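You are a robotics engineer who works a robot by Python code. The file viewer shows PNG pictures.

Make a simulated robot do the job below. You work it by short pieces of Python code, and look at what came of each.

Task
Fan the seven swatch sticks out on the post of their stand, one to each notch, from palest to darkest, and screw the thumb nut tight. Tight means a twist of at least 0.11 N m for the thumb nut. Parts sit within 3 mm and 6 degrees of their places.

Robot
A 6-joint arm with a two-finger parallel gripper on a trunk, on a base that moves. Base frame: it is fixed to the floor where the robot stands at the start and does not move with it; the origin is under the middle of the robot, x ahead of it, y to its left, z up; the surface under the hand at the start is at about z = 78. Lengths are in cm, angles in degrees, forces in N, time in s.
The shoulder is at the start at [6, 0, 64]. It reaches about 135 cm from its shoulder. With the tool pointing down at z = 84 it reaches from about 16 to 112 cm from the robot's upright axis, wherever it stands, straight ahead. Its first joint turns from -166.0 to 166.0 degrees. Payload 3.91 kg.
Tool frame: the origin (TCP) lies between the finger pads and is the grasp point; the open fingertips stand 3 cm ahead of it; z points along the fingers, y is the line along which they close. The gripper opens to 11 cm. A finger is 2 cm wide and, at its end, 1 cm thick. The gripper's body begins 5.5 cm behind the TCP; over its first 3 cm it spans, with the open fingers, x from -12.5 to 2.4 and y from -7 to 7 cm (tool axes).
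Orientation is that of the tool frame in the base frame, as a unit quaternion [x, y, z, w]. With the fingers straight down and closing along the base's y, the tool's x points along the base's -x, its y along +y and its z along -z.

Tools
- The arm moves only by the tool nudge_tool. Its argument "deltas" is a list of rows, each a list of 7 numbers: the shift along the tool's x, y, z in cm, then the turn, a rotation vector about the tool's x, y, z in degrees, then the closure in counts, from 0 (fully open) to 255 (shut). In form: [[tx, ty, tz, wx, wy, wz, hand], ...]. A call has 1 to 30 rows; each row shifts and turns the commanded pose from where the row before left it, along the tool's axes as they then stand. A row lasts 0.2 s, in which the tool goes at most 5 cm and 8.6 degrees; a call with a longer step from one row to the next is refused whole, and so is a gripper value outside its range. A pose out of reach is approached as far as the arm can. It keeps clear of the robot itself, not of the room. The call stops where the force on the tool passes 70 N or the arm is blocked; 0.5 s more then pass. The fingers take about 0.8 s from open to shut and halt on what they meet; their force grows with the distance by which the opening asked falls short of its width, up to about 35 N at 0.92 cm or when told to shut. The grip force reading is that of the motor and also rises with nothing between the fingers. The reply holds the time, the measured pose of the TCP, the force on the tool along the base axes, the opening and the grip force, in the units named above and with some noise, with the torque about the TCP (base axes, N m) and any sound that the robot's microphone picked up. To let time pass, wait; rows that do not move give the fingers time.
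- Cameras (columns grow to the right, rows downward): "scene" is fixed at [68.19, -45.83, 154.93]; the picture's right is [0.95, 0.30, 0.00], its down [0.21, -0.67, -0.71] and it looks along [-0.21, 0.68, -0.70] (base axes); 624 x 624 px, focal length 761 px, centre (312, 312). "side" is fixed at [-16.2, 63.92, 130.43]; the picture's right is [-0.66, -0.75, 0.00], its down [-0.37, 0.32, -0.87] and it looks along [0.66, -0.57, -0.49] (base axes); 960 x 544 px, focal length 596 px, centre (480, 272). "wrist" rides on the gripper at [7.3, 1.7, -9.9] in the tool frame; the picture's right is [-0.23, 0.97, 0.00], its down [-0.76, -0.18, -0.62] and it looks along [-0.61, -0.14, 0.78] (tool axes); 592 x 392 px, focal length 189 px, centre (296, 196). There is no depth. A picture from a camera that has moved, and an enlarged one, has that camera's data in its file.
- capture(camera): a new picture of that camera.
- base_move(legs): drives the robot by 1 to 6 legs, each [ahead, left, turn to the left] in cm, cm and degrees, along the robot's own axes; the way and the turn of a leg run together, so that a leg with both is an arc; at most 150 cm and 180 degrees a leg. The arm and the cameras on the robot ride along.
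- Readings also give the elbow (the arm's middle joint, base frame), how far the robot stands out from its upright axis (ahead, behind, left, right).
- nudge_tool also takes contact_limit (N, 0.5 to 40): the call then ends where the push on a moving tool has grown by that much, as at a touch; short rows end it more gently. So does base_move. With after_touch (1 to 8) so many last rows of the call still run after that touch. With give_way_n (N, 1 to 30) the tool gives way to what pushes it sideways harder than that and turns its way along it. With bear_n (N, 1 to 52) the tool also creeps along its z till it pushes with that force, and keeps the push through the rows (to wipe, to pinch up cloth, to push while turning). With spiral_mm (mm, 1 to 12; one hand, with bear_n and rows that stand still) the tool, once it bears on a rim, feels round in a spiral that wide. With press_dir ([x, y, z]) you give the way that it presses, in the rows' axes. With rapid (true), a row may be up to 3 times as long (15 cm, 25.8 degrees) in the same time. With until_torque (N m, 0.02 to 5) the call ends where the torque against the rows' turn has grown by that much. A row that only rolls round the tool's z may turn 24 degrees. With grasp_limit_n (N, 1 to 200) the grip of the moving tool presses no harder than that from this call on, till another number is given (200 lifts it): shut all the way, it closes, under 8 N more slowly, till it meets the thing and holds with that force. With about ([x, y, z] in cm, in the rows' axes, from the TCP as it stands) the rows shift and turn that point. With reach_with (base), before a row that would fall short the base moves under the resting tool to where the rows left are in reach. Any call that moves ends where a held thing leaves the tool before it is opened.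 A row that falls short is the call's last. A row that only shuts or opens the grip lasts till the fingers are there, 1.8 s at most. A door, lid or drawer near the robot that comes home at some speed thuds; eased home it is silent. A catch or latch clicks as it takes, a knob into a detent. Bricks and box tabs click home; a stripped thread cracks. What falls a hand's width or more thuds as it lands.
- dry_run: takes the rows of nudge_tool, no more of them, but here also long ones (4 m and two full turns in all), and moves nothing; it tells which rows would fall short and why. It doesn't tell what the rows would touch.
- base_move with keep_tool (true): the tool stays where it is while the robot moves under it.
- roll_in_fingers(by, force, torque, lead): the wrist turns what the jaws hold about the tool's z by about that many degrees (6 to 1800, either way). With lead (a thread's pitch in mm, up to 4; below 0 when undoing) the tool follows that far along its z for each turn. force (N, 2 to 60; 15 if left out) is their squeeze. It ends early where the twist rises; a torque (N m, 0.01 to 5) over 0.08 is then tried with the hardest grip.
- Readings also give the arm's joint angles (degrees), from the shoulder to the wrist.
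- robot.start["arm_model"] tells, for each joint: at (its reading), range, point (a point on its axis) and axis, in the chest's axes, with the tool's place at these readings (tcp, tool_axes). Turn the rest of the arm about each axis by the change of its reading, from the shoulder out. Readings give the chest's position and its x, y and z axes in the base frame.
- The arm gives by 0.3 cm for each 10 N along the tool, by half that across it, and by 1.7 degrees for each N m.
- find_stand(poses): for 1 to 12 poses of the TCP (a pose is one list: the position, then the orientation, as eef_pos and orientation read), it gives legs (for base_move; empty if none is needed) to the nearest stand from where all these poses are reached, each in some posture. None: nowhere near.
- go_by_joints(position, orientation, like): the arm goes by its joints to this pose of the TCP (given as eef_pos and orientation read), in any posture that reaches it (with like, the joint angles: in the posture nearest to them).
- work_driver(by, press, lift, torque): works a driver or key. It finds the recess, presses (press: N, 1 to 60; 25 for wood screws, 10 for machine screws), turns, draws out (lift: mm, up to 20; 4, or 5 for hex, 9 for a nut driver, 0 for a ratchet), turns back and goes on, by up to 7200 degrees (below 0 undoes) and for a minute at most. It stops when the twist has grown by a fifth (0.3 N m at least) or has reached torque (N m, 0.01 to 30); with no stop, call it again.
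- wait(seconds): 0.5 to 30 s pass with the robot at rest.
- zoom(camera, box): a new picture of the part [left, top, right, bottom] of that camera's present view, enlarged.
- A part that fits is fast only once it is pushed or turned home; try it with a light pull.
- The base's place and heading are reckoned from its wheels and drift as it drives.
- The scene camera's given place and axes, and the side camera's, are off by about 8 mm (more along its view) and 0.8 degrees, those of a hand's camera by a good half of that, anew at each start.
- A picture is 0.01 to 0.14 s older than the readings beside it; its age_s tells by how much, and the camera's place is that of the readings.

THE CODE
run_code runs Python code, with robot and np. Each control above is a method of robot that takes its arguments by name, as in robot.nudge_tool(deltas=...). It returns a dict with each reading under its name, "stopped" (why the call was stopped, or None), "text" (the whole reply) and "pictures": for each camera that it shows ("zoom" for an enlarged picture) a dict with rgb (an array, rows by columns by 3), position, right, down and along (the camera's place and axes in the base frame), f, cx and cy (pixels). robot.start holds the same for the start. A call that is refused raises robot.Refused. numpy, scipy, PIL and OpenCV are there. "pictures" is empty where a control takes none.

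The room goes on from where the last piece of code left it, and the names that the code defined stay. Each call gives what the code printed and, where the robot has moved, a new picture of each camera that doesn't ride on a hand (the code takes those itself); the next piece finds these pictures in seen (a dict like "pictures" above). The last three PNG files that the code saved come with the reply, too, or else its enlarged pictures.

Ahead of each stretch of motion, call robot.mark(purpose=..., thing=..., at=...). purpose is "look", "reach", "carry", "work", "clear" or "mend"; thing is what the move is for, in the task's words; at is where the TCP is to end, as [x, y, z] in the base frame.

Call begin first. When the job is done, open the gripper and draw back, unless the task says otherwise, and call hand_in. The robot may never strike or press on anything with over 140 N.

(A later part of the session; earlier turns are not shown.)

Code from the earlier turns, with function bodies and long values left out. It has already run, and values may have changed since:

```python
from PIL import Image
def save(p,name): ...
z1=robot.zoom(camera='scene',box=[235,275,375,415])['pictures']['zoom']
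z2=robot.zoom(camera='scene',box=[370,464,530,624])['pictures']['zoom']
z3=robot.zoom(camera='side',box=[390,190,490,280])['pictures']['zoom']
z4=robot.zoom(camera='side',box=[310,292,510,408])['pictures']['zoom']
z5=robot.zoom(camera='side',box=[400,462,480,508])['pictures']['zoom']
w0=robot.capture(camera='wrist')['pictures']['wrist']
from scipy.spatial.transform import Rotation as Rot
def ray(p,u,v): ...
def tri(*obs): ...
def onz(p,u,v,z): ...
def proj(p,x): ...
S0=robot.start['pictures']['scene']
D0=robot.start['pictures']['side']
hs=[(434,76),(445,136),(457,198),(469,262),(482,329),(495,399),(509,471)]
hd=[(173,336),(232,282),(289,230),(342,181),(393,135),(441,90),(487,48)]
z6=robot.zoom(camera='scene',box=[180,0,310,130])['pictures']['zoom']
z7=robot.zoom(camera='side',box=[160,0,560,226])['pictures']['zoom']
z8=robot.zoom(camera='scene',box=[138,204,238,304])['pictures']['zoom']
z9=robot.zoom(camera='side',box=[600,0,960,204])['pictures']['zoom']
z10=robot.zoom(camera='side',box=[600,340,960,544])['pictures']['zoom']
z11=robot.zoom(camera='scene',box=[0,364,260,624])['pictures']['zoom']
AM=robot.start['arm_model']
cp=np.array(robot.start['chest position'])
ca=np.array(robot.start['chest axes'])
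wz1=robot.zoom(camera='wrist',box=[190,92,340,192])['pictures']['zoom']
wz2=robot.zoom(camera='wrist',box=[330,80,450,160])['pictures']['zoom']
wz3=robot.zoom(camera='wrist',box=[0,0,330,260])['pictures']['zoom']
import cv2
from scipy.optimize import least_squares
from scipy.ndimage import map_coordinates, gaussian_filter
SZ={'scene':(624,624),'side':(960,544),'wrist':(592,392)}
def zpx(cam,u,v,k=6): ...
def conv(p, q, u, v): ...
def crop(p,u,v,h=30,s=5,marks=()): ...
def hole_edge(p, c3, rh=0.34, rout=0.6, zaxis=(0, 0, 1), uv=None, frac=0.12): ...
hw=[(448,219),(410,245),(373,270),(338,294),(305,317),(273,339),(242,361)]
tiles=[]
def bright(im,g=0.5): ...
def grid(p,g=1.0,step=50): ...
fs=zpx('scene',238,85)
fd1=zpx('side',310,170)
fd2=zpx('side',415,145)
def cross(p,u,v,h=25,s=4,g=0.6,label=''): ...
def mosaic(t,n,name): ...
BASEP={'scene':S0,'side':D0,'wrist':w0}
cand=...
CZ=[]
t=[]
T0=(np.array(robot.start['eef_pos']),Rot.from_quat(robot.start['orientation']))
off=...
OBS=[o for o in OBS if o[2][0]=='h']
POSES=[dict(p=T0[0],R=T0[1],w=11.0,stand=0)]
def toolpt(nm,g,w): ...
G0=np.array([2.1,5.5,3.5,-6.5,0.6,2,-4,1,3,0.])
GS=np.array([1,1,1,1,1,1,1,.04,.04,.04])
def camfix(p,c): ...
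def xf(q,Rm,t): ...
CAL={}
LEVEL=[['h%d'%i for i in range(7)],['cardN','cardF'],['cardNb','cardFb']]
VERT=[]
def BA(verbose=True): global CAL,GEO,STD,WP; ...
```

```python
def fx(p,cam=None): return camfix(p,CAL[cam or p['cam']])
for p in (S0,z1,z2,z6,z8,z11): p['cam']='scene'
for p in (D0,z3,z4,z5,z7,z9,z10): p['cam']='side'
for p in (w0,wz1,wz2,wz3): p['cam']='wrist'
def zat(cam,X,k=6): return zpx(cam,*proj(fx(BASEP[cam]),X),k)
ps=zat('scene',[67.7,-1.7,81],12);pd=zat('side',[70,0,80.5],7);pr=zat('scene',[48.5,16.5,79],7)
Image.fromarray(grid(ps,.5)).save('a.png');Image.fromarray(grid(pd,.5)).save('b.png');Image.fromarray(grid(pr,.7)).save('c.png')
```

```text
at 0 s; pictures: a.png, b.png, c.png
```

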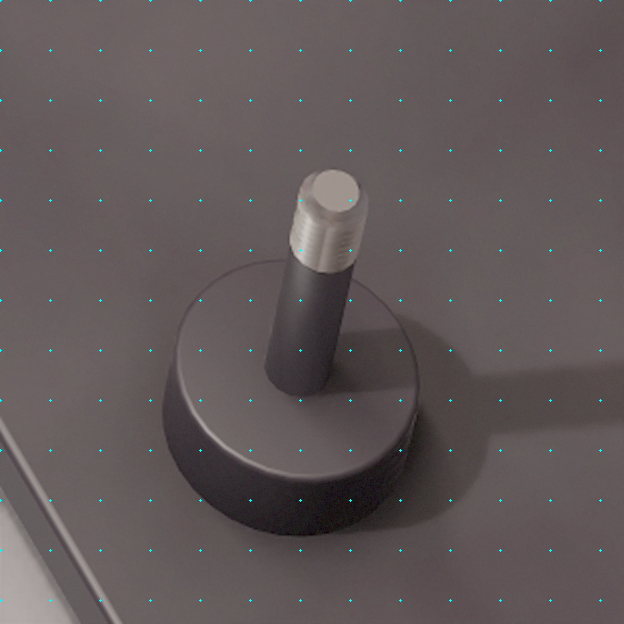

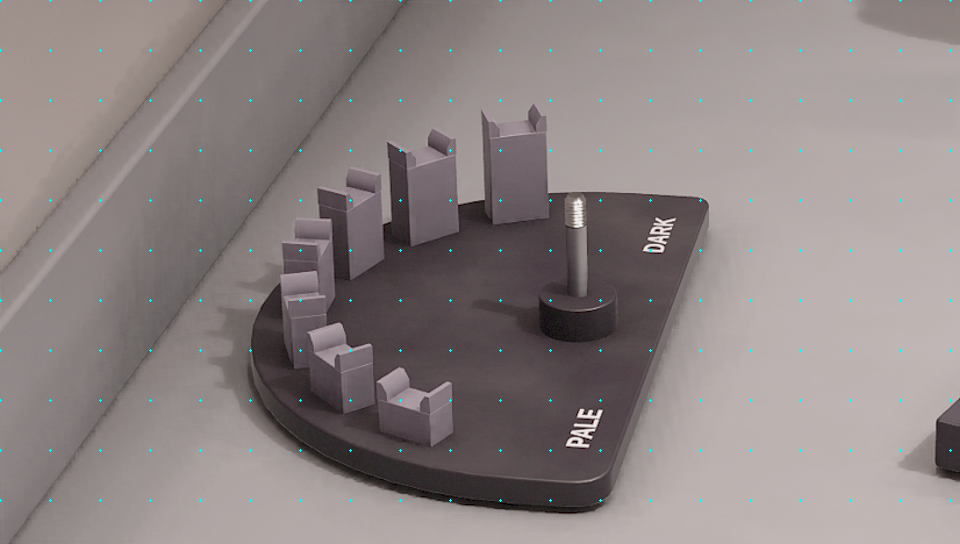

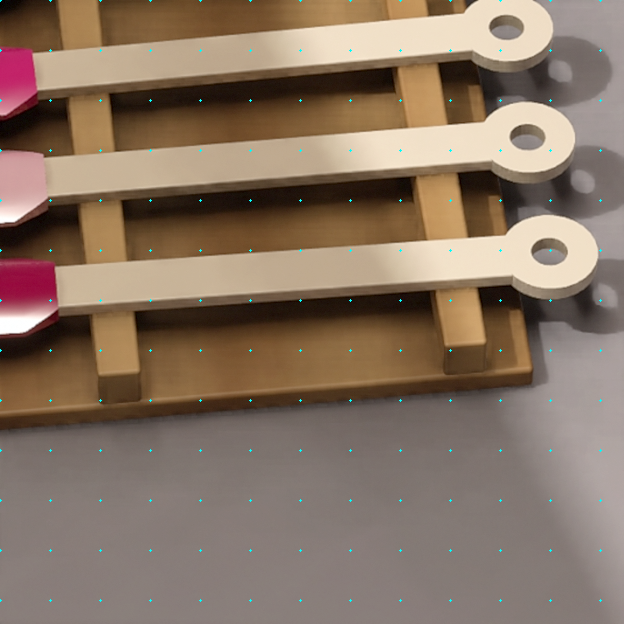

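```python
def zof(p,xy,u,v):
    s=least_squares(lambda z:proj(p,[xy[0],xy[1],z[0]])-[u,v],[80.]);return round(s.x[0],3),s.fun
PT=WP['ptop'];Ps,Pd,Pr=fx(ps),fx(pd),fx(pr)
print('collar top',zof(Ps,PT,298,369),zof(Pd,PT,578,295),'plate',zof(Ps,PT,286,427),zof(Pd,PT,579,325),'thread bottom',zof(Ps,PT,323,243),zof(Pd,PT,576,224))
dep=(PT-Ps['position'])@Ps['along'];print('post d',66*(dep+1)/Ps['f'],'top d',46*dep/Ps['f'],'collar d',241*(dep+2)/Ps['f'])
# stick
zt=79.7
h6=WP['h6']
for nm,uv in dict(e1=(508,236),e2=(511,273),e3=(56,267),e4=(57,305),ringR=(598,252),ringT=(547,215)).items(): print(nm,onz(Pr,*uv,zt)-h6)
a=onz(Pr,511,273,zt);print('stick bottom',zof(Pr,a,510,285))
# rail
r1=onz(Pr,98,376,79.4);r2=onz(Pr,139,373,79.4);r3=onz(Pr,444,346,79.4);r4=onz(Pr,486,343,79.4)
ax=np.array([np.cos(np.radians(203.4)),np.sin(np.radians(203.4)),0])
print('rails',[(r-h6)@ax for r in (r4,r3,r2,r1)],'board',zof(Pr,r1,99,404),zof(Pr,r3,444,374))
b=onz(Pr,531,369,78.5);print('table',zof(Pr,b,531,384))
# notches: inner bottom corners
Z2=fx(z2)
zpl=78.8
for nm,uvs in enumerate([[(200,119),(256,119)],[(293,123),(349,143)],[(384,164),(432,195)],[(459,224),(494,271)],[(508,315),(524,362)],None,[(463,534),(495,555)]]):
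    if uvs:
        q=[onz(Z2,*uv,zpl)-PT for uv in uvs];m=(q[0]+q[1])/2;print(nm,np.hypot(*m[:2]),np.degrees(np.arctan2(m[1],m[0])),np.linalg.norm(q[0]-q[1]))
for nm,uvs in ((6,[(493,223),(549,218)]),(5,[(409,244),(459,232)]),(4,[(351,277),(384,259)])):
    q=[onz(Pd,*uv,zpl)-PT for uv in uvs];m=(q[0]+q[1])/2;print(nm,np.hypot(*m[:2]),np.degrees(np.arctan2(m[1],m[0])),np.linalg.norm(q[0]-q[1]))
pw=zpx('scene',500,450,4);pw2=zpx('side',400,230,3)
Image.fromarray(grid(pw,.7)).save('a.png');Image.fromarray(grid(pw2,.6)).save('b.png')
po=zpx('scene',290,50,4);Image.fromarray(grid(po,.6)).save('c.png')
```

```text
collar top (np.float64(79.977), array([-1.05, -0.23])) (np.float64(79.946), array([-0.21,  0.01])) plate (np.float64(78.953), array([-1.73, -0.38])) (np.float64(79.011), array([-0.47,  0.01])) thread bottom (np.float64(82.138), array([1.44, 0.32])) (np.float64(82.131), array([ 0.05, -0.  ]))
post d 0.5834464733154914 top d 0.4016070041758529 collar d 2.1568557964196176
e1 [-0.85  0.15  0.  ]
e2 [-0.55 -0.71  0.  ]
e3 [-8.67 -3.05  0.  ]
e4 [-8.36 -3.92  0.  ]
ringR [0.86 0.26 0.  ]
ringT [-0.29  0.87  0.  ]
stick bottom (np.float64(79.354), array([0.6 , 0.03]))
rails [np.float64(1.4389103574786102), np.float64(2.2165946616748604), np.float64(7.8510186082249644), np.float64(8.603166850927702)] board (np.float64(78.596), array([ 0.21, -0.01])) (np.float64(78.597), array([-0.72, -0.02]))
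table (np.float64(78.063), array([-0.6 , -0.03]))
0 7.395807720100409 106.6843118799006 1.6600572862625358
1 7.440636500275182 85.45658585365562 1.7049952430176085
2 7.372472790278523 63.646568062023945 1.6116489001569831
3 7.386859803731715 42.23788645371376 1.6772456065572887
4 7.310776951726414 19.4334359236372 1.443446937333354
6 7.713163513621561 -30.013920470736153 0.9432724650665052
6 7.767671699316962 -25.758356986019354 1.686331651519403
5 7.725070106240934 -5.0132858106183456 1.6465771618829197
4 7.576489030997406 15.532760784504637 1.4925758440766141
at 0 s; pictures: a.png, b.png, c.png
```

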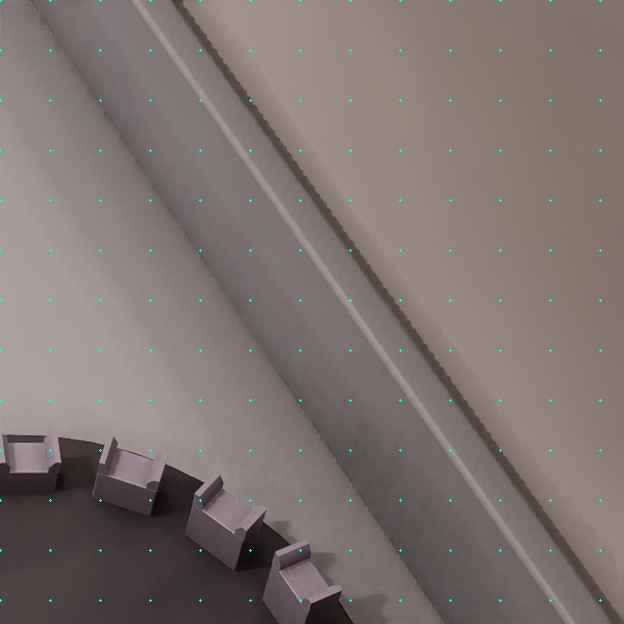

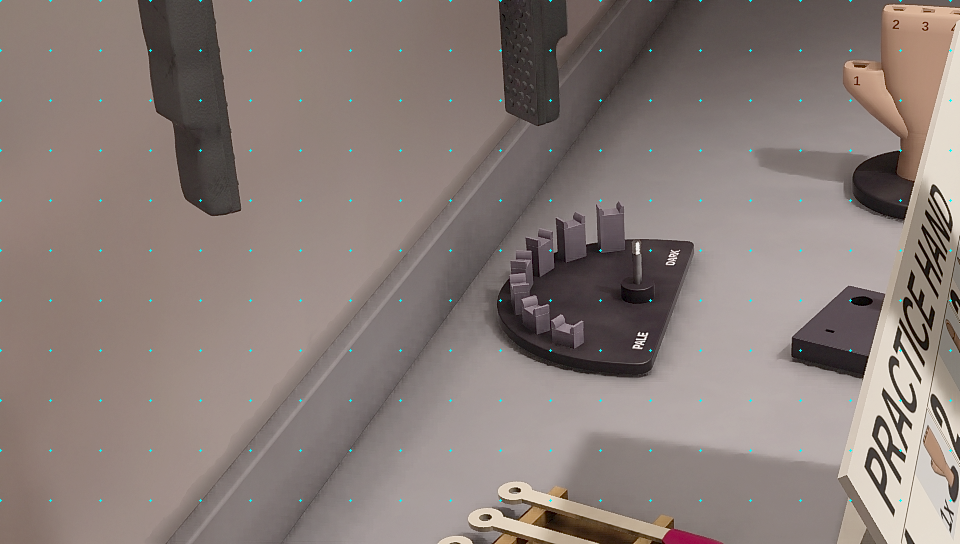

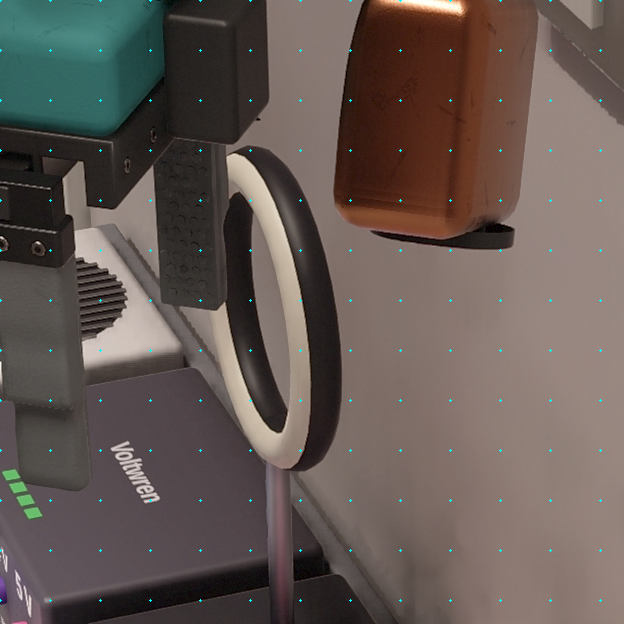

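```python
Pw,Pw2=fx(pw),fx(pw2);Sx,Dx=fx(S0),fx(D0)
zpl=79.0
for nm,uvs in enumerate([[(200,119),(256,119)],[(293,123),(349,143)],[(384,164),(432,195)],[(459,224),(494,271)]]):
    q=[onz(Z2,*uv,zpl)-PT for uv in uvs];m=(q[0]+q[1])/2;print(nm,np.hypot(*m[:2]),np.degrees(np.arctan2(m[1],m[0])),np.linalg.norm(q[0]-q[1]))
for nm,uvs in ((6,[(493,223),(549,218)]),(5,[(409,244),(459,232)]),(4,[(351,277),(384,259)])):
    q=[onz(Pd,*uv,zpl)-PT for uv in uvs];m=(q[0]+q[1])/2;print(nm,np.hypot(*m[:2]),np.degrees(np.arctan2(m[1],m[0])),np.linalg.norm(q[0]-q[1]))
f=[onz(Pw,32,0,78.15),onz(Pw,444,624,78.15),onz(Pw2,282,544,78.15),onz(Pw2,680,0,78.15)];print(f)
d=f[3]-f[2];TT_=d/np.linalg.norm(d);NN=np.array([-TT_[1],TT_[0],0]);print(TT_,NN,np.degrees(np.arctan2(NN[1],NN[0])),[x@NN for x in f])
def nz(a,b):
    A=[];B=[]
    for p,u,v in (a,b):
        o,d=ray(p,u,v);A.append([d[2],-(d@NN)]);B.append(d[2]*(o@NN)-(d@NN)*o[2])
    return np.linalg.solve(A,B)
print('skirt top front',nz((Pw,348,300),(Pw2,400,298)),'back',nz((Pw,385,300),(Pw2,400,274)))
def onn(p,u,v,n):
    o,d=ray(p,u,v);return o+d*(n-o@NN)/(d@NN)
nf=np.mean([x@NN for x in f[:2]]);zt_=onn(Pw,348,300,nf)[2];print(zt_,onz(Pw,385,300,zt_)@NN,onz(Pw,396,300,zt_)@NN)
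print('post n,t',PT@NN,PT@TT_,'nut',WP['nut']@NN,WP['nut']@TT_,'card',WP['cardF']@NN,WP['cardF']@TT_,WP['cardN']@NN,WP['cardN']@TT_)
print('rings',[(round(WP['h%d'%i]@NN,1),round(WP['h%d'%i]@TT_,1)) for i in range(7)])
print('edge',[onz(Dx,*uv,78.15)@NN for uv in((712,544),(680,340),(657,203))],[onz(Sx,*uv,78.15)@NN for uv in((43,624),(10,364))])
print('2nd table',[(onz(Dx,*uv,78.15)@NN,onz(Dx,*uv,78.15)@TT_) for uv in((657,193),(810,203),(955,211))])
print('legs',[(onz(Dx,*uv,0)@NN,onz(Dx,*uv,0)@TT_) for uv in((938,467),(930,390),(868,372))])
print('switch',[(lambda x:(x@TT_,x[2]))(onn(Dx,*uv,64)) for uv in((98,40),(172,27),(188,120),(128,145))])
for nm,a,b in (('knob',(297,179),(276,376)),('ring top',(275,37),(165,297)),('pink corner',(251,196),(358,388)),('pink c2',(350,219),(316,373))):
    x,e=tri((Sx,*a),(Dx,*b));print(nm,x,e,x@NN,x@TT_)
pc=zpx('side',350,45,5.5);Image.fromarray(grid(pc,.6)).save('a.png')
Pc=fx(pc);print('cam',proj(Pc,fx(w0)['position']))
Po=fx(po)
def tl(X): return T0[1].inv().apply(X-T0[0])
def ony(p,u,v,y):
    o,d=ray(p,u,v);return tl(o+d*(T0[0][1]+y-o[1])/d[1])
for y in(-1,-2,-3): print(y,ony(Po,336,215,y),ony(Po,460,238,y))
```

```text
0 7.266132729281204 106.95470045458363 1.655686541417704
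1 7.305834224843741 85.39409998887123 1.700506181567425
2 7.249226770369545 63.249770041905556 1.6074056091691726
3 7.289396009701285 41.57207918851191 1.6728296067908843
6 7.339720748190317 -25.088826378709964 1.6798109593030193
5 7.356323498195444 -3.2891726133465253 1.64021019197313
4 7.311763352495687 18.09877624083054 1.4868043650914187
[array([62.14, 24.76, 78.15]), array([77.6 ,  4.92, 78.15]), array([58.2 , 29.57, 78.15]), array([118.58, -47.56,  78.15])]
[ 0.62 -0.79  0.  ] [0.79 0.62 0.  ] 38.05164243379205 [np.float64(64.19094028156677), np.float64(64.13820640555613), np.float64(64.06120960252902), np.float64(64.06120960252902)]
skirt top front [66.24 80.51] back [66.8  81.32]
84.22041906554257 65.14272479150544 65.43352054765455
post n,t 52.2234274655153 43.08315281302282 nut 39.75031271216109 -16.035662361898574 card 31.297077582761258 -17.336091086636323 31.341936861115098 24.704531863482785
rings [(np.float64(57.3), np.float64(0.8)), (np.float64(56.5), np.float64(3.6)), (np.float64(55.8), np.float64(6.4)), (np.float64(55.1), np.float64(9.2)), (np.float64(54.3), np.float64(12.0)), (np.float64(53.6), np.float64(14.8)), (np.float64(52.8), np.float64(17.6))]
edge [np.float64(11.464889419764575), np.float64(11.354255947533183), np.float64(11.519267286511688)] [np.float64(11.374866659575781), np.float64(11.42379366075084)]
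2nd table [(np.float64(11.15178867524208), np.float64(77.2287532347509)), (np.float64(-22.38555135941029), np.float64(77.72762099310292)), (np.float64(-52.33336883625776), np.float64(79.06335966992357))]
legs [(np.float64(-77.29098209909333), np.float64(83.20027329571913)), (np.float64(-89.93882798408094), np.float64(119.13552229520769)), (np.float64(-73.22325576813259), np.float64(125.36081392266537))]
switch [(np.float64(-18.038742883141367), np.float64(123.7436292803886)), (np.float64(-9.339406156392014), np.float64(123.6039777059816)), (np.float64(-10.170908282695294), np.float64(115.63356653754866)), (np.float64(-18.147868466557217), np.float64(115.69128407572374))]
knob [36.32 46.89 89.82] [0.01 0.01] 57.502949523577406 -14.54164334913141
ring top [ 29.9   56.14 106.8 ] [0.48 0.48] 58.14842301562775 -25.77596010653233
pink corner [30.49 41.08 89.  ] [0.57 0.57] 49.332687204736054 -13.55460245014763
pink c2 [43.66 42.05 85.04] [2.99 2.99] 60.29697697665323 -6.204521117126337
cam [652.82 351.19]
-1 [-7.26 -0.99 -4.03] [-11.    -0.99  -3.84]
-2 [-7.59 -1.99 -4.52] [-11.28  -1.99  -4.34]
-3 [-7.92 -2.99 -5.01] [-11.57  -2.99  -4.83]
at 0 s; pictures: a.png
```

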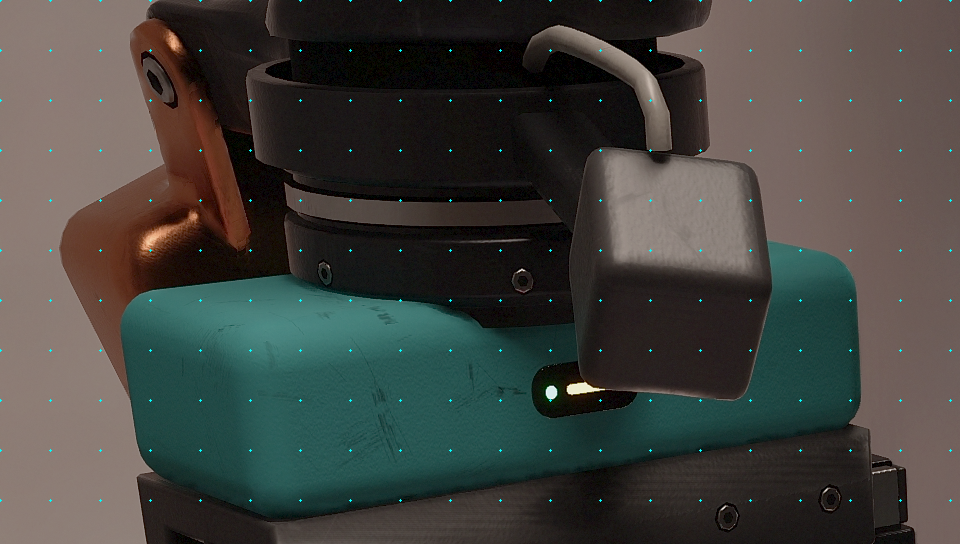

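```python
q1=zpx('scene',360,30,6);q2=zpx('side',150,100,5);q3=zpx('side',490,100,5)
Image.fromarray(grid(q1,.6)).save('a.png');Image.fromarray(grid(q2,.6)).save('b.png');Image.fromarray(grid(q3,.5)).save('c.png')
```

```text
at 0 s; pictures: a.png, b.png, c.png
```

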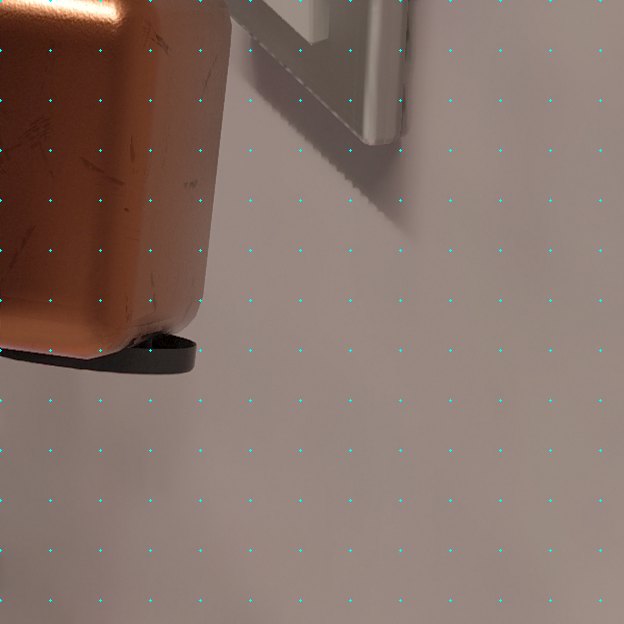

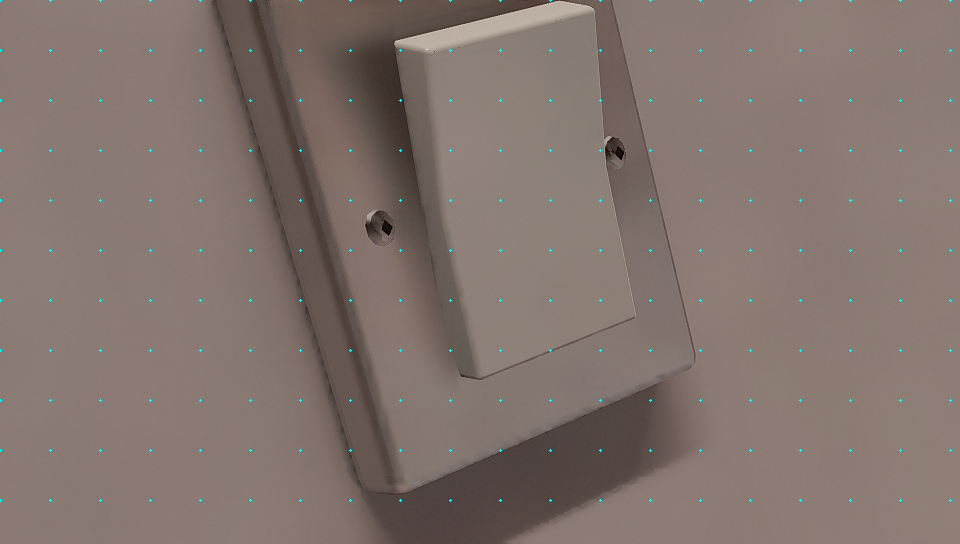

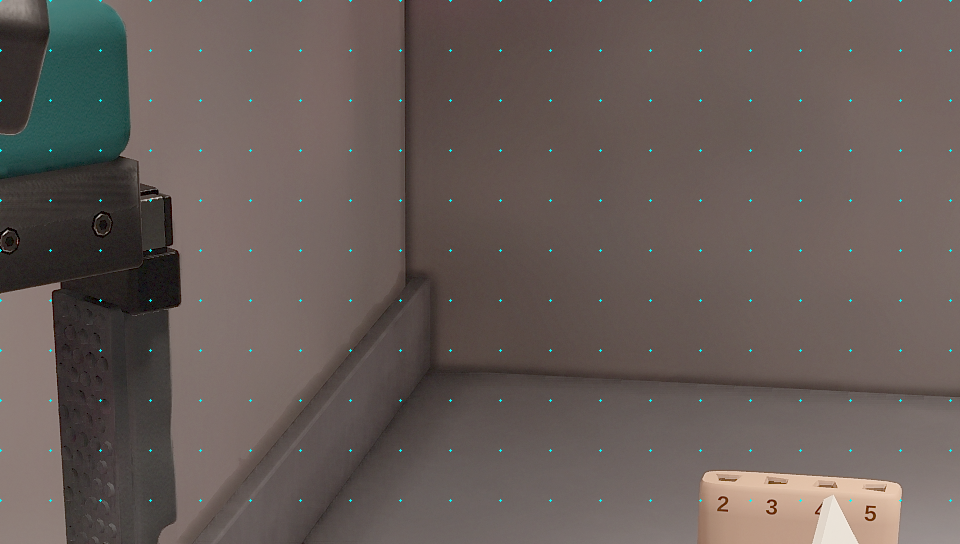

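```python
Q1,Q2,Q3=fx(q1),fx(q2),fx(q3)
x,e=tri((Q1,365,144),(Q2,696,364));print(x,e,x@NN,x@TT_)
print('plate back',onz(Q1,405,140,x[2])@NN)
x2,e=tri((Q1,310,44),(Q2,635,317));print(x2,e,x2@NN)
c=onz(Q3,432,371,78.15);print('corner',c@NN,c@TT_)
def ont(p,u,v,t):
    o,d=ray(p,u,v);return o+d*(t-o@TT_)/(d@TT_)
print(ont(Q3,405,200,c@TT_)@NN,ont(Q3,410,280,c@TT_)@NN,ont(Q3,430,280,c@TT_))
# tray and practice hand
for nm,a,b in (('tray corner',(325,545),(504,250)),):
    x,e=tri((Sx,*a),(Dx,*b));print(nm,x,e,x@NN,x@TT_)
for uv in((276,606),(205,612),(166,612)): x=onz(Sx,*uv,80);print('finger',x@NN,x@TT_)
print(zof(Sx,onz(Sx,276,606,80),275,578))
x=onz(Dx,525,200,79);print('hand base',x@NN,x@TT_,ont(Dx,522,162,x@TT_),ont(Dx,522,162,x@TT_)@NN,ont(Dx,540,142,x@TT_))
for uv in((276,266),(345,249)): x=onz(Sx,*uv,78.15);print('pink foot',x@NN,x@TT_)
for uv in((320,502),(355,440)): x=onz(Dx,*uv,78.15);print('pink foot',x@NN,x@TT_)
print(zof(Sx,onz(Sx,276,266,78.15),275,234))
for uv in((476,505),(660,532)): x=onz(Dx,*uv,78.15);print('card foot',x@NN,x@TT_)
for i,uv in enumerate([(105,97),(112,163),(118,222),(122,280),(130,355),(135,422),(140,490)]):
    print(i,np.median(z1['rgb'][uv[1]-5:uv[1]+3,uv[0]-20:uv[0]+20].reshape(-1,3),0), end=' ')
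    u,v=[(485,448),(545,378),(592,326),(636,276),(688,218),(728,172),(766,130)][i];c=np.median(z4['rgb'][v-8:v+8,u-20:u+20].reshape(-1,3),0);print(c,cv2.cvtColor(np.uint8([[c]]),cv2.COLOR_RGB2LAB)[0,0,0],end=' ')
    u,v=[(335,64),(289,101),(253,132),(219,160),(181,194),(149,220),(120,244)][i];c=np.median(wz1['rgb'][v-7:v+7,u-7:u+7].reshape(-1,3),0);print(c,cv2.cvtColor(np.uint8([[c]]),cv2.COLOR_RGB2LAB)[0,0,0])
```

```text
[ 46.33  46.39 115.1 ] [0. 0.] 65.07777769807221 -7.968141647125935
plate back 65.94744062188997
[ 44.75  47.68 116.52] [0. 0.] 64.62819841336513
corner 64.00137775925108 131.4181078467534
65.76778068490809 65.4564837334112 [131.51 -63.95  84.04]
tray corner [56.1  -4.79 79.75] [0.05 0.05] 41.22368820317331 38.35362348636406
finger 33.98087396319821 43.01807952728886
finger 27.09599497840122 41.046929709729106
finger 23.4251020909178 39.63975632509212
(np.float64(85.85), array([-1.04,  0.08]))
hand base 40.74734888457796 64.9336185756227 [ 72.89 -25.41  87.81] 41.736722154116485 [ 69.98 -27.68  92.47]
pink foot 52.01158793203596 -9.587888310043025
pink foot 63.68379711267875 -9.614031321466939
pink foot 51.65029809170888 -20.080111133723257
pink foot 51.33443608139633 -10.895251326049308
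(np.float64(84.419), array([-0.39,  0.02]))
card foot 35.305399954770344 -17.248937567287477
card foot 16.426247646580286 -16.86927744606488
0 [179.  74.  96.] [154.  63.  81.] 101 [172.  70.  89.] 112
1 [53.  4. 12.] [48.  7. 12.] 18 [53.  6. 12.] 21
2 [188. 167. 151.] [163.5 143.  128. ] 155 [182. 156. 140.] 169
3 [14.  7.  8.] [12.  6.  6.] 6 [13.5  8.   8. ] 7
4 [170.  16.  70.] [150.  14.  60.] 82 [168.   17.5  67. ] 92
5 [191. 132. 131.] [167. 112. 111.] 135 [188. 126. 124.] 151
6 [121.   6.  36.] [104.   4.  29.] 52 [117.    6.5  33. ] 61
at 0 s; pictures: none, as the robot has not moved
```

```python
WALL=65.9;ZT=78.15
def ntz(n,t,z): return NN*n+TT_*t+np.array([0,0,z])
def tontz(X): X=np.asarray(X);return np.stack([X@NN,X@TT_,X[...,2]],-1)
JI=[0,1,3,4,5,6];Q0=np.array(AM['at'])[JI];JP=np.array(AM['point'])[JI];JA=np.array(AM['axis'])[JI];JA/=np.linalg.norm(JA,axis=1)[:,None];JR=np.array(AM['range'])[JI]
def fk(q,ch):
    R=ch[1].copy();t=np.array(ch[0],float);pts=[];Rs=[]
    for i in range(6):
        pts.append(R@JP[i]+t);Ri=Rot.from_rotvec(JA[i]*np.radians(q[i]-Q0[i])).as_matrix()
        t=t+R@(JP[i]-Ri@JP[i]);R=R@Ri;Rs.append(R)
    return R@np.array(AM['tcp'])+t,R@np.array(AM['tool_axes']).T,np.array(pts),Rs
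def ik(p,R,ch,q0):
    def r(q):
        a,b,_,_=fk(q,ch);return np.concatenate([a-p,30*Rot.from_matrix(b@R.as_matrix().T).as_rotvec()])
    s=least_squares(r,q0,method='lm');return s.x
def ori(psi,th=0):
    # tool x at yaw psi, fingers down; th>0 leans the hand toward its -x side
    return Rot.from_euler('z',psi,degrees=True)*Rot.from_euler('x',180,degrees=True)*Rot.from_euler('y',th,degrees=True)
print(ori(0,10).apply([0,0,-1]),ori(180).as_quat())
def segd(a,b,c,d,n=60):
    P=a+np.linspace(0,1,n)[:,None]*(b-a);u=d-c;s=np.clip((P-c)@u/(u@u),0,1);return np.linalg.norm(P-c-s[:,None]*u,axis=1).min()
def armclear(q,ch):
    p,R,pts,_=fk(q,ch)
    e=min(segd(pts[1],pts[2],ntz(11.4,-90,z),ntz(11.4,90,z)) for z in(ZT,ZT-3))
    c=min(segd(pts[3],pts[4],WP['cardF'],WP['cardN']),segd(pts[4],pts[5],WP['cardF'],WP['cardN']))
    return e,c
CH0=(cp,ca.T);print('now',armclear(Q0,CH0))
ORDER=[2,5,0,4,6,1,3];NOTCH=[41+66-22*k for k in range(7)]
def u2(a): return np.array([np.cos(np.radians(a)),np.sin(np.radians(a)),0])
for sn,st in((4.7,3.7),(-4,8),(-6,8),(-8,7),(-12,5),(-20,2),(-6,34),(-4,20)):
    ch=(ntz(sn,st,63.97),ca.T);print('shoulder',sn,st)
    out=[];out2=[]
    for k,i in enumerate(ORDER):
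        q=ik(WP['h%d'%i]+u2(203.4)*4.5+[0,0,2.45],ori(203.4),ch,Q0);out.append(np.r_[armclear(q,ch),q[5]])
        q=ik(np.r_[PT[:2],82.8+.3*k]+u2(NOTCH[k])*4.5,ori(NOTCH[k]),ch,np.r_[0,10,100,0,60,100]);out2.append(np.r_[armclear(q,ch),(q[5]+180)%360-180])
    print(np.hstack([np.array(out).T,np.array(out2).T]).round(1))
```

```text
[-0.17  0.    0.98] [0. 1. 0. 0.]
now (np.float64(8.35588316782585), np.float64(26.10860984301097))
shoulder 4.7 3.7
[[   7.5    7.7    7.2    7.7    7.7    7.4    7.6    5.     4.6    4.4    4.2    4.1    4.1    4.2]
 [   7.5    6.6    8.2    6.8    6.4    7.8    7.1   10.5   11.2   11.8   12.3   12.6   12.8   13. ]
 [  12.7    2.    19.4    5.7   -1.6   16.1    9.2   75.5   97.6  119.1  140.1  160.8 -178.7 -158.1]]
shoulder -4 8
[[  14.3   14.8   13.8   14.7   14.9   14.1   14.5   12.2   11.8   11.5   11.3   11.2   11.3   11.5]
 [   7.4    6.5    8.1    6.8    6.2    7.8    7.1   10.1   10.7   11.4   11.9   12.5   13.    13.4]
 [  17.5    8.6   23.    11.6    5.5   20.3   14.6   83.   104.9  126.2  147.2  167.9 -171.5 -150.8]]
shoulder -6 8
[[  15.8   16.3   15.3   16.2   16.4   15.6   16.    13.7   13.3   12.9   12.7   12.6   12.7   13. ]
 [   7.4    6.5    8.     6.8    6.2    7.7    7.1   10.    10.6   11.2   11.8   12.3   12.9   13.3]
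 [  17.4    8.8   22.7   11.7    5.8   20.1   14.6   83.8  105.7  127.   148.   168.7 -170.6 -149.9]]
shoulder -8 7
[[  17.3   17.8   16.8   17.7   17.9   17.    17.5   15.    14.6   14.2   14.    13.9   14.    14.3]
 [   7.3    6.4    7.9    6.7    6.1    7.6    7.     9.7   10.3   10.8   11.4   12.    12.5   13. ]
 [  16.3    8.    21.5   10.8    5.1   19.    13.6   83.8  105.7  127.1  148.1  168.9 -170.5 -149.7]]
shoulder -12 5
[[  20.1   20.6   19.6   20.5   20.7   19.9   20.3   17.6   17.1   16.6   16.3   16.2   16.4   16.7]
 [   7.     6.2    7.6    6.5    6.     7.3    6.8    9.     9.5   10.    10.5   11.1   11.7   12.3]
 [  14.4    6.6   19.4    9.2    3.9   16.9   11.9   83.8  105.7  127.2  148.2  169.1 -170.2 -149.3]]
shoulder -20 2
[[  25.1   25.7   24.6   25.5   25.8   24.8   25.3   21.8   21.1   20.5   20.    19.9   20.1   20.5]
 [   6.3    5.6    6.7    5.9    5.4    6.5    6.1    7.5    7.8    8.1    8.6    9.2   10.    10.8]
 [  12.     5.1   16.5    7.4    2.7   14.3    9.8   84.5  106.4  127.9  149.   170.  -169.1 -148.2]]
shoulder -6 34
[[  14.4   15.6   13.5   15.2   16.    14.    14.8   15.2   14.8   14.6   14.4   14.5   14.7   15. ]
 [   7.8    6.7    8.4    7.1    6.4    8.1    7.5   15.3   16.1   17.1   18.1   19.1   19.9   20.4]
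 [  41.2   34.8   44.9   37.1   32.4   43.1   39.2  106.4  127.6  148.5  169.  -170.5 -150.  -129.2]]
shoulder -4 20
[[  13.9   14.8   13.2   14.5   15.1   13.6   14.2   13.2   12.8   12.5   12.3   12.2   12.3   12.6]
 [   7.6    6.5    8.4    6.9    6.2    8.     7.3   11.9   12.7   13.5   14.3   15.1   15.8   16.3]
 [  29.5   21.4   34.3   24.2   18.5   32.    26.9   93.   114.6  135.7  156.4  177.  -162.5 -141.9]]
at 0 s; pictures: none, as the robot has not moved
```

```python
_,_,pts,_=fk(Q0,CH0)
def rad(p,uv,a,b):
    o,d=ray(p,*uv);u=(b-a)/np.linalg.norm(b-a);n=np.cross(d,u);n/=np.linalg.norm(n)
    s=np.linalg.lstsq(np.array([u,-d]).T,o-a,rcond=None)[0];r=(o-a)@n;return round(s[0],1),round(abs(r),2),n*np.sign(r)
Z9=fx(z9)
for uv in [(150,0),(200,10),(260,20),(310,32),(430,46),(445,62),(520,90),(600,115),(670,133)]: print(rad(Z9,uv,pts[4]+[.15,.15,-.1],pts[3]))
print('upper')
for uv in [(713,425),(716,392),(745,338),(790,250),(836,143),(870,93)]: print(rad(Dx,uv,pts[1],pts[2]))
print('wrist')
for uv in [(247,80),(709,70),(266,10),(711,5)]: print(rad(Pc,uv,T0[0],T0[0]+[0,0,1]))
print('orange')
for uv in [(60,245),(130,30),(150,2),(125,390)]: print(rad(Pc,uv,T0[0],T0[0]+[0,0,1]),[ (lambda o,d:tl(o+d*(T0[0][0]-x-o[0])/d[0]))(*ray(Pc,*uv)) for x in(-5,-8,-11)])
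print('cam')
for uv in [(597,148),(752,165),(772,285),(745,399),(582,385),(570,270),(600,268),(760,280)]: print([ (lambda o,d:tl(o+d*(T0[0][0]-x-o[0])/d[0]))(*ray(Pc,*uv)) for x in(6,8,10)])
```

```text
(np.float64(26.6), np.float64(4.11), array([ 0.01,  0.1 , -0.99]))
(np.float64(28.4), np.float64(4.27), array([ 0.01,  0.11, -0.99]))
(np.float64(30.4), np.float64(4.39), array([ 0.01,  0.11, -0.99]))
(np.float64(32.2), np.float64(4.61), array([ 0.  ,  0.11, -0.99]))
(np.float64(36.3), np.float64(4.69), array([ 0.  ,  0.11, -0.99]))
(np.float64(36.9), np.float64(5.13), array([-0.01,  0.12, -0.99]))
(np.float64(39.7), np.float64(5.76), array([-0.01,  0.12, -0.99]))
(np.float64(42.7), np.float64(6.3), array([-0.02,  0.13, -0.99]))
(np.float64(45.3), np.float64(6.67), array([-0.03,  0.13, -0.99]))
upper
(np.float64(8.6), np.float64(4.33), array([0.96, 0.26, 0.13]))
(np.float64(13.6), np.float64(5.68), array([0.95, 0.28, 0.13]))
(np.float64(22.6), np.float64(5.22), array([0.95, 0.27, 0.13]))
(np.float64(35.2), np.float64(4.79), array([0.96, 0.27, 0.13]))
(np.float64(47.7), np.float64(5.1), array([0.95, 0.27, 0.13]))
(np.float64(53.1), np.float64(4.2), array([0.96, 0.26, 0.13]))
wrist
(np.float64(13.1), np.float64(3.45), array([ 0.44,  0.9 , -0.  ]))
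(np.float64(13.1), np.float64(3.58), array([-0.55, -0.84,  0.  ]))
(np.float64(14.1), np.float64(3.04), array([ 0.44,  0.9 , -0.  ]))
(np.float64(14.1), np.float64(3.67), array([-0.55, -0.84,  0.  ]))
orange
(np.float64(10.9), np.float64(6.55), array([ 0.39,  0.92, -0.  ])) [array([ -5.  ,   5.02, -10.54]), array([ -8.  ,   3.77, -10.08]), array([-11.  ,   2.51,  -9.62])]
(np.float64(13.9), np.float64(5.06), array([ 0.41,  0.91, -0.  ])) [array([ -5.  ,   3.32, -13.6 ]), array([ -8.  ,   1.97, -13.31]), array([-11.  ,   0.62, -13.02])]
(np.float64(14.3), np.float64(4.71), array([ 0.42,  0.91, -0.  ])) [array([ -5.  ,   2.92, -13.98]), array([ -8.  ,   1.55, -13.72]), array([-11.  ,   0.17, -13.45])]
(np.float64(8.7), np.float64(5.92), array([ 0.4 ,  0.92, -0.  ])) [array([-5.  ,  4.31, -8.21]), array([-8.  ,  3.01, -7.62]), array([-11.  ,   1.71,  -7.03])]
cam
[array([  6.  ,   1.62, -12.75]), array([  8.  ,   2.83, -13.03]), array([ 10.  ,   4.04, -13.31])]
[array([  6.  ,  -0.97, -12.32]), array([  8.  ,   0.37, -12.62]), array([ 10.  ,   1.7 , -12.92])]
[array([  6.  ,  -1.2 , -10.63]), array([  8.  ,   0.15, -11.01]), array([ 10.  ,   1.49, -11.39])]
[array([ 6.  , -0.59, -9.06]), array([ 8.  ,  0.72, -9.52]), array([10.  ,  2.04, -9.97])]
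[array([ 6.  ,  2.19, -9.6 ]), array([  8.  ,   3.37, -10.03]), array([ 10.  ,   4.56, -10.46])]
[array([  6.  ,   2.22, -11.18]), array([  8.  ,   3.41, -11.53]), array([ 10.  ,   4.59, -11.89])]
[array([  6.  ,   1.73, -11.16]), array([  8.  ,   2.94, -11.51]), array([ 10.  ,   4.14, -11.87])]
[array([  6.  ,  -0.99, -10.72]), array([  8.  ,   0.35, -11.1 ]), array([ 10.  ,   1.68, -11.47])]
at 0 s; pictures: none, as the robot has not moved
```

```python
LAST=robot.start
def show(r):
    global LAST
    LAST=r
    print({k:r[k] for k in r if k in('stopped','t','eef_pos','orientation','force','torque','gripper_width','grip_force','joint angles')})
    ex=[l for l in r['text'].split('\n') if l.split(':')[0] not in('t','eef_pos','orientation','force','torque','gripper_width','grip_force','joint angles','elbow','robot x, y, heading','stands out','chest position','chest axes')]
    if ex: print(ex)
    return r
robot.mark(purpose='reach',thing='palest swatch stick',at=[42.7,27.1,82.1])
r=show(robot.base_move(legs=[[-5.8,-10.0,0]],keep_tool=True));print(r['text'])
print({c:{k:v for k,v in p.items() if k!='rgb'} for c,p in r['pictures'].items()})
```

```text
{'stopped': None, 't': 3.0, 'eef_pos': [33.59, 35.33, 111.61], 'orientation': [0.0, 1.0, 0.0, -0.001], 'force': [-1.2, 0.5, 0.5], 'torque': [-0.01, -0.01, 0.0], 'gripper_width': 11.0, 'grip_force': 0.1, 'joint angles': [-54.0, -2.8, 0.0, 88.3, 0.1, 94.4, 54.0]}
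t: 3.0
eef_pos: [33.59, 35.33, 111.61]
orientation: [0.0, 1.0, 0.0, -0.001]
force: [-1.2, 0.5, 0.5]
torque: [-0.01, -0.01, 0.0]
gripper_width: 11.0
grip_force: 0.1
joint angles: [-54.0, -2.8, 0.0, 88.3, 0.1, 94.4, 54.0]
elbow: [1.51, -8.79, 123.22]
robot x, y, heading: [-5.49, -9.97, 0.2]
stands out: [51.8, 30.5, 52.5, 30.5]
chest position: [0.67, -10.07, 63.91]
chest axes: [[1.0, 0.0002, -0.0021], [-0.0002, 1.0, -0.0016], [0.0021, 0.0016, 1.0]]
{}
at 3 s; pictures: scene, side
```

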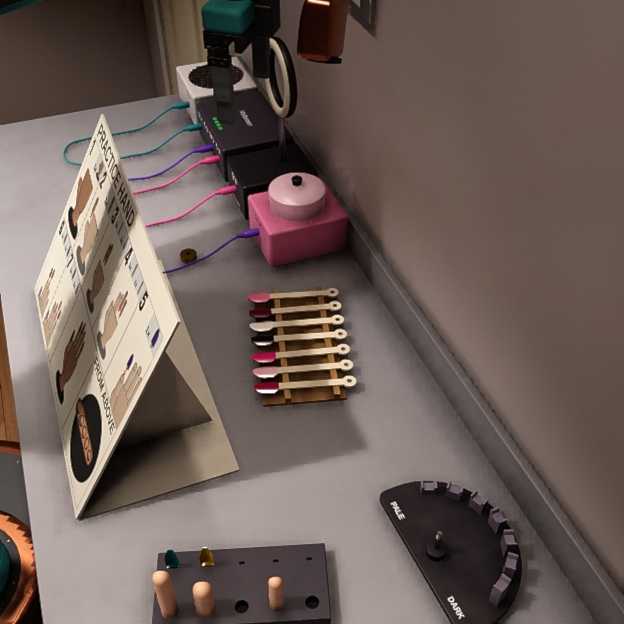

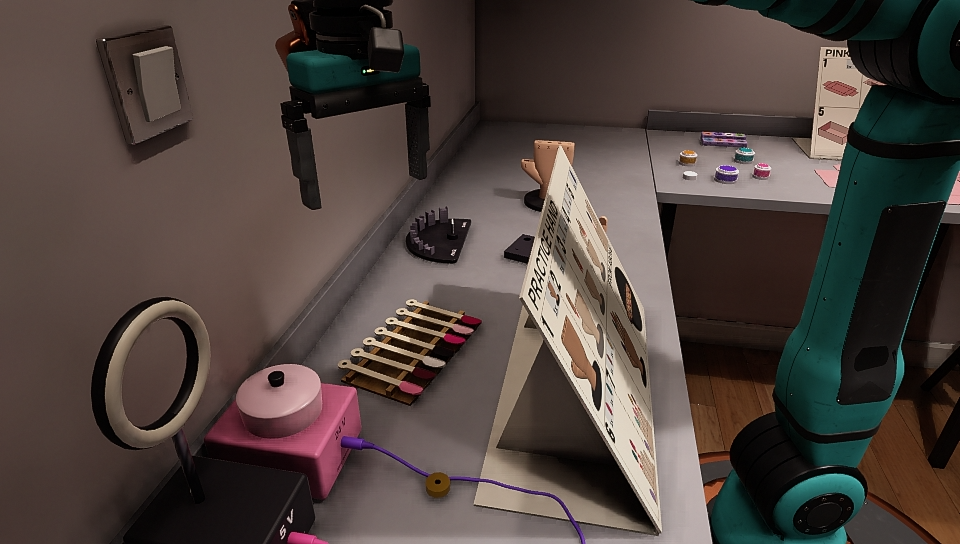

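```python
print(seen['scene']['position'],seen['side']['position'])
def stick_dir(p,H,psi,s0=2.6,s1=7.4):
    # finds the two upper edges of the shaft; returns yaw from the far edge and lateral offsets
    g=gaussian_filter(np.asarray(p['rgb']).astype(float)[...,2],0.8);a=u2(psi);b=u2(psi+90);out=[]
    for sg in(1,-1):
        S=np.linspace(s0,s1,25);Y=[]
        for s in S:
            yy=sg*np.linspace(0.1,0.8,140);q=proj(p,H+a*s+np.outer(yy,b));I=map_coordinates(g,[q[:,1]-.5,q[:,0]-.5],order=1)
            k=np.where(I<0.88*np.median(I[:12]))[0];k=k[0] if len(k) else 139;d=-np.gradient(I);lo=max(k-4,0);Y.append(yy[lo+np.argmax(d[lo:k+8])])
        f=least_squares(lambda x:x[0]+x[1]*S-Y,[sg*.45,0],loss='soft_l1',f_scale=.01).x;out.append(f)
    return np.array(out)
PSI={}
for i in range(7):
    H=WP['h%d'%i];p=fx(zat('scene',H+u2(203.4)*5));o=stick_dir(p,H,203.4);m=o.mean(0);PSI[i]=203.4+np.degrees((m[0]+m[1]*6)/6)
    print(i,o[:,0],np.degrees(o[:,1]),PSI[i])
def cur(): return np.array(LAST['eef_pos'],float),Rot.from_quat(LAST['orientation'])
def chest(): return np.array(LAST['chest position']),np.array(LAST['chest axes']).T
def boxpts(x,y,z,n=3): return np.array([[a,b,c] for a in np.linspace(*x,n) for b in np.linspace(*y,n) for c in np.linspace(*z,n)])
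ORG=np.array([[x,y,z] for x,z in[(-12.9,-9.3),(-11.2,-5.3),(-7.6,-5.5),(-9,-11.5),(-6.5,-14)] for y in(-2.3,0,2.3)])
CAMP=np.array([7.0,1.5,-9.9])+boxpts((-1.4,1.4),(-1.4,1.4),(-2.9,0))@np.array([[-.23,.97,0],[-.76,-.18,-.62],[-.61,-.14,.78]])
HAND=np.vstack([ORG,CAMP,boxpts((-2.4,2.4),(-6,6),(-10.5,-5.5)),boxpts((-3,3),(-3,3),(-20,-11))])
BOXES={'wall':((65.9,99),(-200,200),(0,300)),'skirt':((64.1,99),(-200,200),(0,84.2)),'switch':((64.3,99),(-18,-7.5),(114,124)),'pink':((51.6,64),(-20.2,-9.5),(0,84.5)),'pot':((53,62),(-19,-10),(0,90)),
 'ring':((56,60),(-32,-19),(0,107.5)),'tray':((21,41.5),(37,52),(0,79.8)),'fingers':((22,35.2),(38,45),(0,88)),'hand':((26,42.5),(58,70),(0,93)),'table':((11.4,70),(-200,200),(0,ZT))}
def clear(p,R):
    X=tontz(p+R.apply(HAND));o={}
    for k,b in BOXES.items():
        b=np.array(b,float);d=np.maximum(b[:,0]-X,X-b[:,1]);o[k]=np.where((d<0).all(1),d.max(1),np.linalg.norm(np.maximum(d,0),axis=1)).min()
    nb=35.3-4*np.clip((X[:,2]-ZT)/26.4,0,1);d=np.stack([X[:,0]-nb,np.maximum(-17.4-X[:,1],X[:,1]-24.8),X[:,2]-104.6],1)
    o['card']=np.where((d<0).all(1),d.max(1),np.linalg.norm(np.maximum(d,0),axis=1)).min()
    return o
def cnt(w): return int(round(np.clip(255*(1-w/11),0,255)))
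from scipy.interpolate import BSpline
def plan(ctrl,v=3.5,w=8.0,acc=1.3,deg=3):
    # ctrl: control rows [x,y,z,yaw,lean,opening]; smooth B-spline, eased in and out
    C=np.array(ctrl,float);k=min(deg,len(C)-1);kn=np.r_[np.zeros(k),np.linspace(0,1,len(C)-k+1),np.ones(k)]
    P=BSpline(kn,C,k)(np.linspace(0,1,1500));d=np.diff(P,axis=0)
    c=np.maximum(np.linalg.norm(d[:,:3],axis=1)/v,np.hypot(d[:,3],d[:,4])/w)+1e-9;s=np.r_[0,np.cumsum(c)];a=min(1,acc/v)
    n=1
    while True:
        i=np.arange(n);st=np.minimum(1,a*np.minimum(i+.7,n-i-.4))
        if st.sum()>=s[-1]: break
        n+=1
    ss=np.cumsum(st)/st.sum()*s[-1]
    return np.stack([np.interp(ss,s,P[:,j]) for j in range(6)],1)
OFF=np.zeros(3)
def check(P):
    q=np.array(LAST['joint angles'])[JI];m={};Q=[]
    for x in P:
        R=ori(x[3],x[4]);q=ik(x[:3],R,chest(),q);Q.append(q);o=clear(x[:3]+OFF,R);e,c=armclear(q,chest());o['upperarm']=e-5.7;o['forearm']=c-4.1
        for k in o: m[k]=min(m.get(k,99),o[k])
    Q=np.array(Q);print(len(P),'rows; clear',{k:round(float(v),1) for k,v in m.items() if v<7},'J',Q.min(0).round(),Q.max(0).round())
    return min(m.values())
def rows(P,start=None):
    p,R=start or cur();out=[]
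    for x in P:
        R2=ori(x[3],x[4]);out.append([*map(float,R.inv().apply(x[:3]-p)),*map(float,np.degrees((R.inv()*R2).as_rotvec())),cnt(x[5])]);p,R=x[:3],R2
    return out
def state(psi_near,w):
    p,R=cur();x=R.apply([1,0,0]);psi=np.degrees(np.arctan2(x[1],x[0]));psi+=360*round((psi_near-psi)/360)
    return np.r_[p,psi,np.degrees(np.arcsin(x[2])),w]
g=WP['h2']+u2(PSI[2])*5.6
P=plan([state(180,11),np.r_[g[:2],103,PSI[2],0,3],np.r_[g[:2],85.2,PSI[2],0,1.9]]);check(P);print(P)
print(robot.dry_run(deltas=rows(P))['text'])
```

```text
[ 68.19 -45.83 154.93] [-16.2   63.92 130.43]
0 [ 0.52 -0.48] [-1.01 -0.93] 202.60154545273608
1 [ 0.54 -0.47] [0.75 0.92] 204.56013470584523
2 [ 0.54 -0.47] [-0.28 -0.12] 203.55892624561585
3 [ 0.54 -0.47] [-1.23 -1.07] 202.55870672932716
4 [ 0.53 -0.47] [0.81 0.9 ] 204.54828059230672
5 [ 0.53 -0.48] [-0.2  -0.06] 203.51388120612017
6 [ 0.52 -0.48] [-1.15 -1.07] 202.51169586379962
12 rows; clear {'wall': 2.5, 'skirt': 6.7, 'forearm': 4.6} J [-53.  -4.  89.   0.  66.  18.] [-41.  -0. 114.   0.  94.  52.]
[[ 34.08  34.89 111.13 181.27   0.11  10.57]
 [ 35.24  33.85 109.9  184.24   0.09   9.55]
 [ 36.93  32.33 107.73 188.6    0.07   8.03]
 [ 38.42  30.99 105.32 192.44   0.05   6.67]
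 [ 39.69  29.85 102.68 195.71   0.04   5.47]
 [ 40.73  28.92  99.87 198.38   0.03   4.45]
 [ 41.53  28.2   96.92 200.45   0.02   3.61]
 [ 42.11  27.68  93.88 201.95   0.01   2.95]
 [ 42.49  27.34  90.79 202.93   0.     2.45]
 [ 42.69  27.16  87.77 203.43   0.     2.1 ]
 [ 42.73  27.12  85.9  203.55   0.     1.95]
 [ 42.74  27.12  85.2  203.56   0.     1.9 ]]
every row is in reach
at 3 s; pictures: scene, side, 085_zoom.png, 086_zoom.png, 087_zoom.png
```

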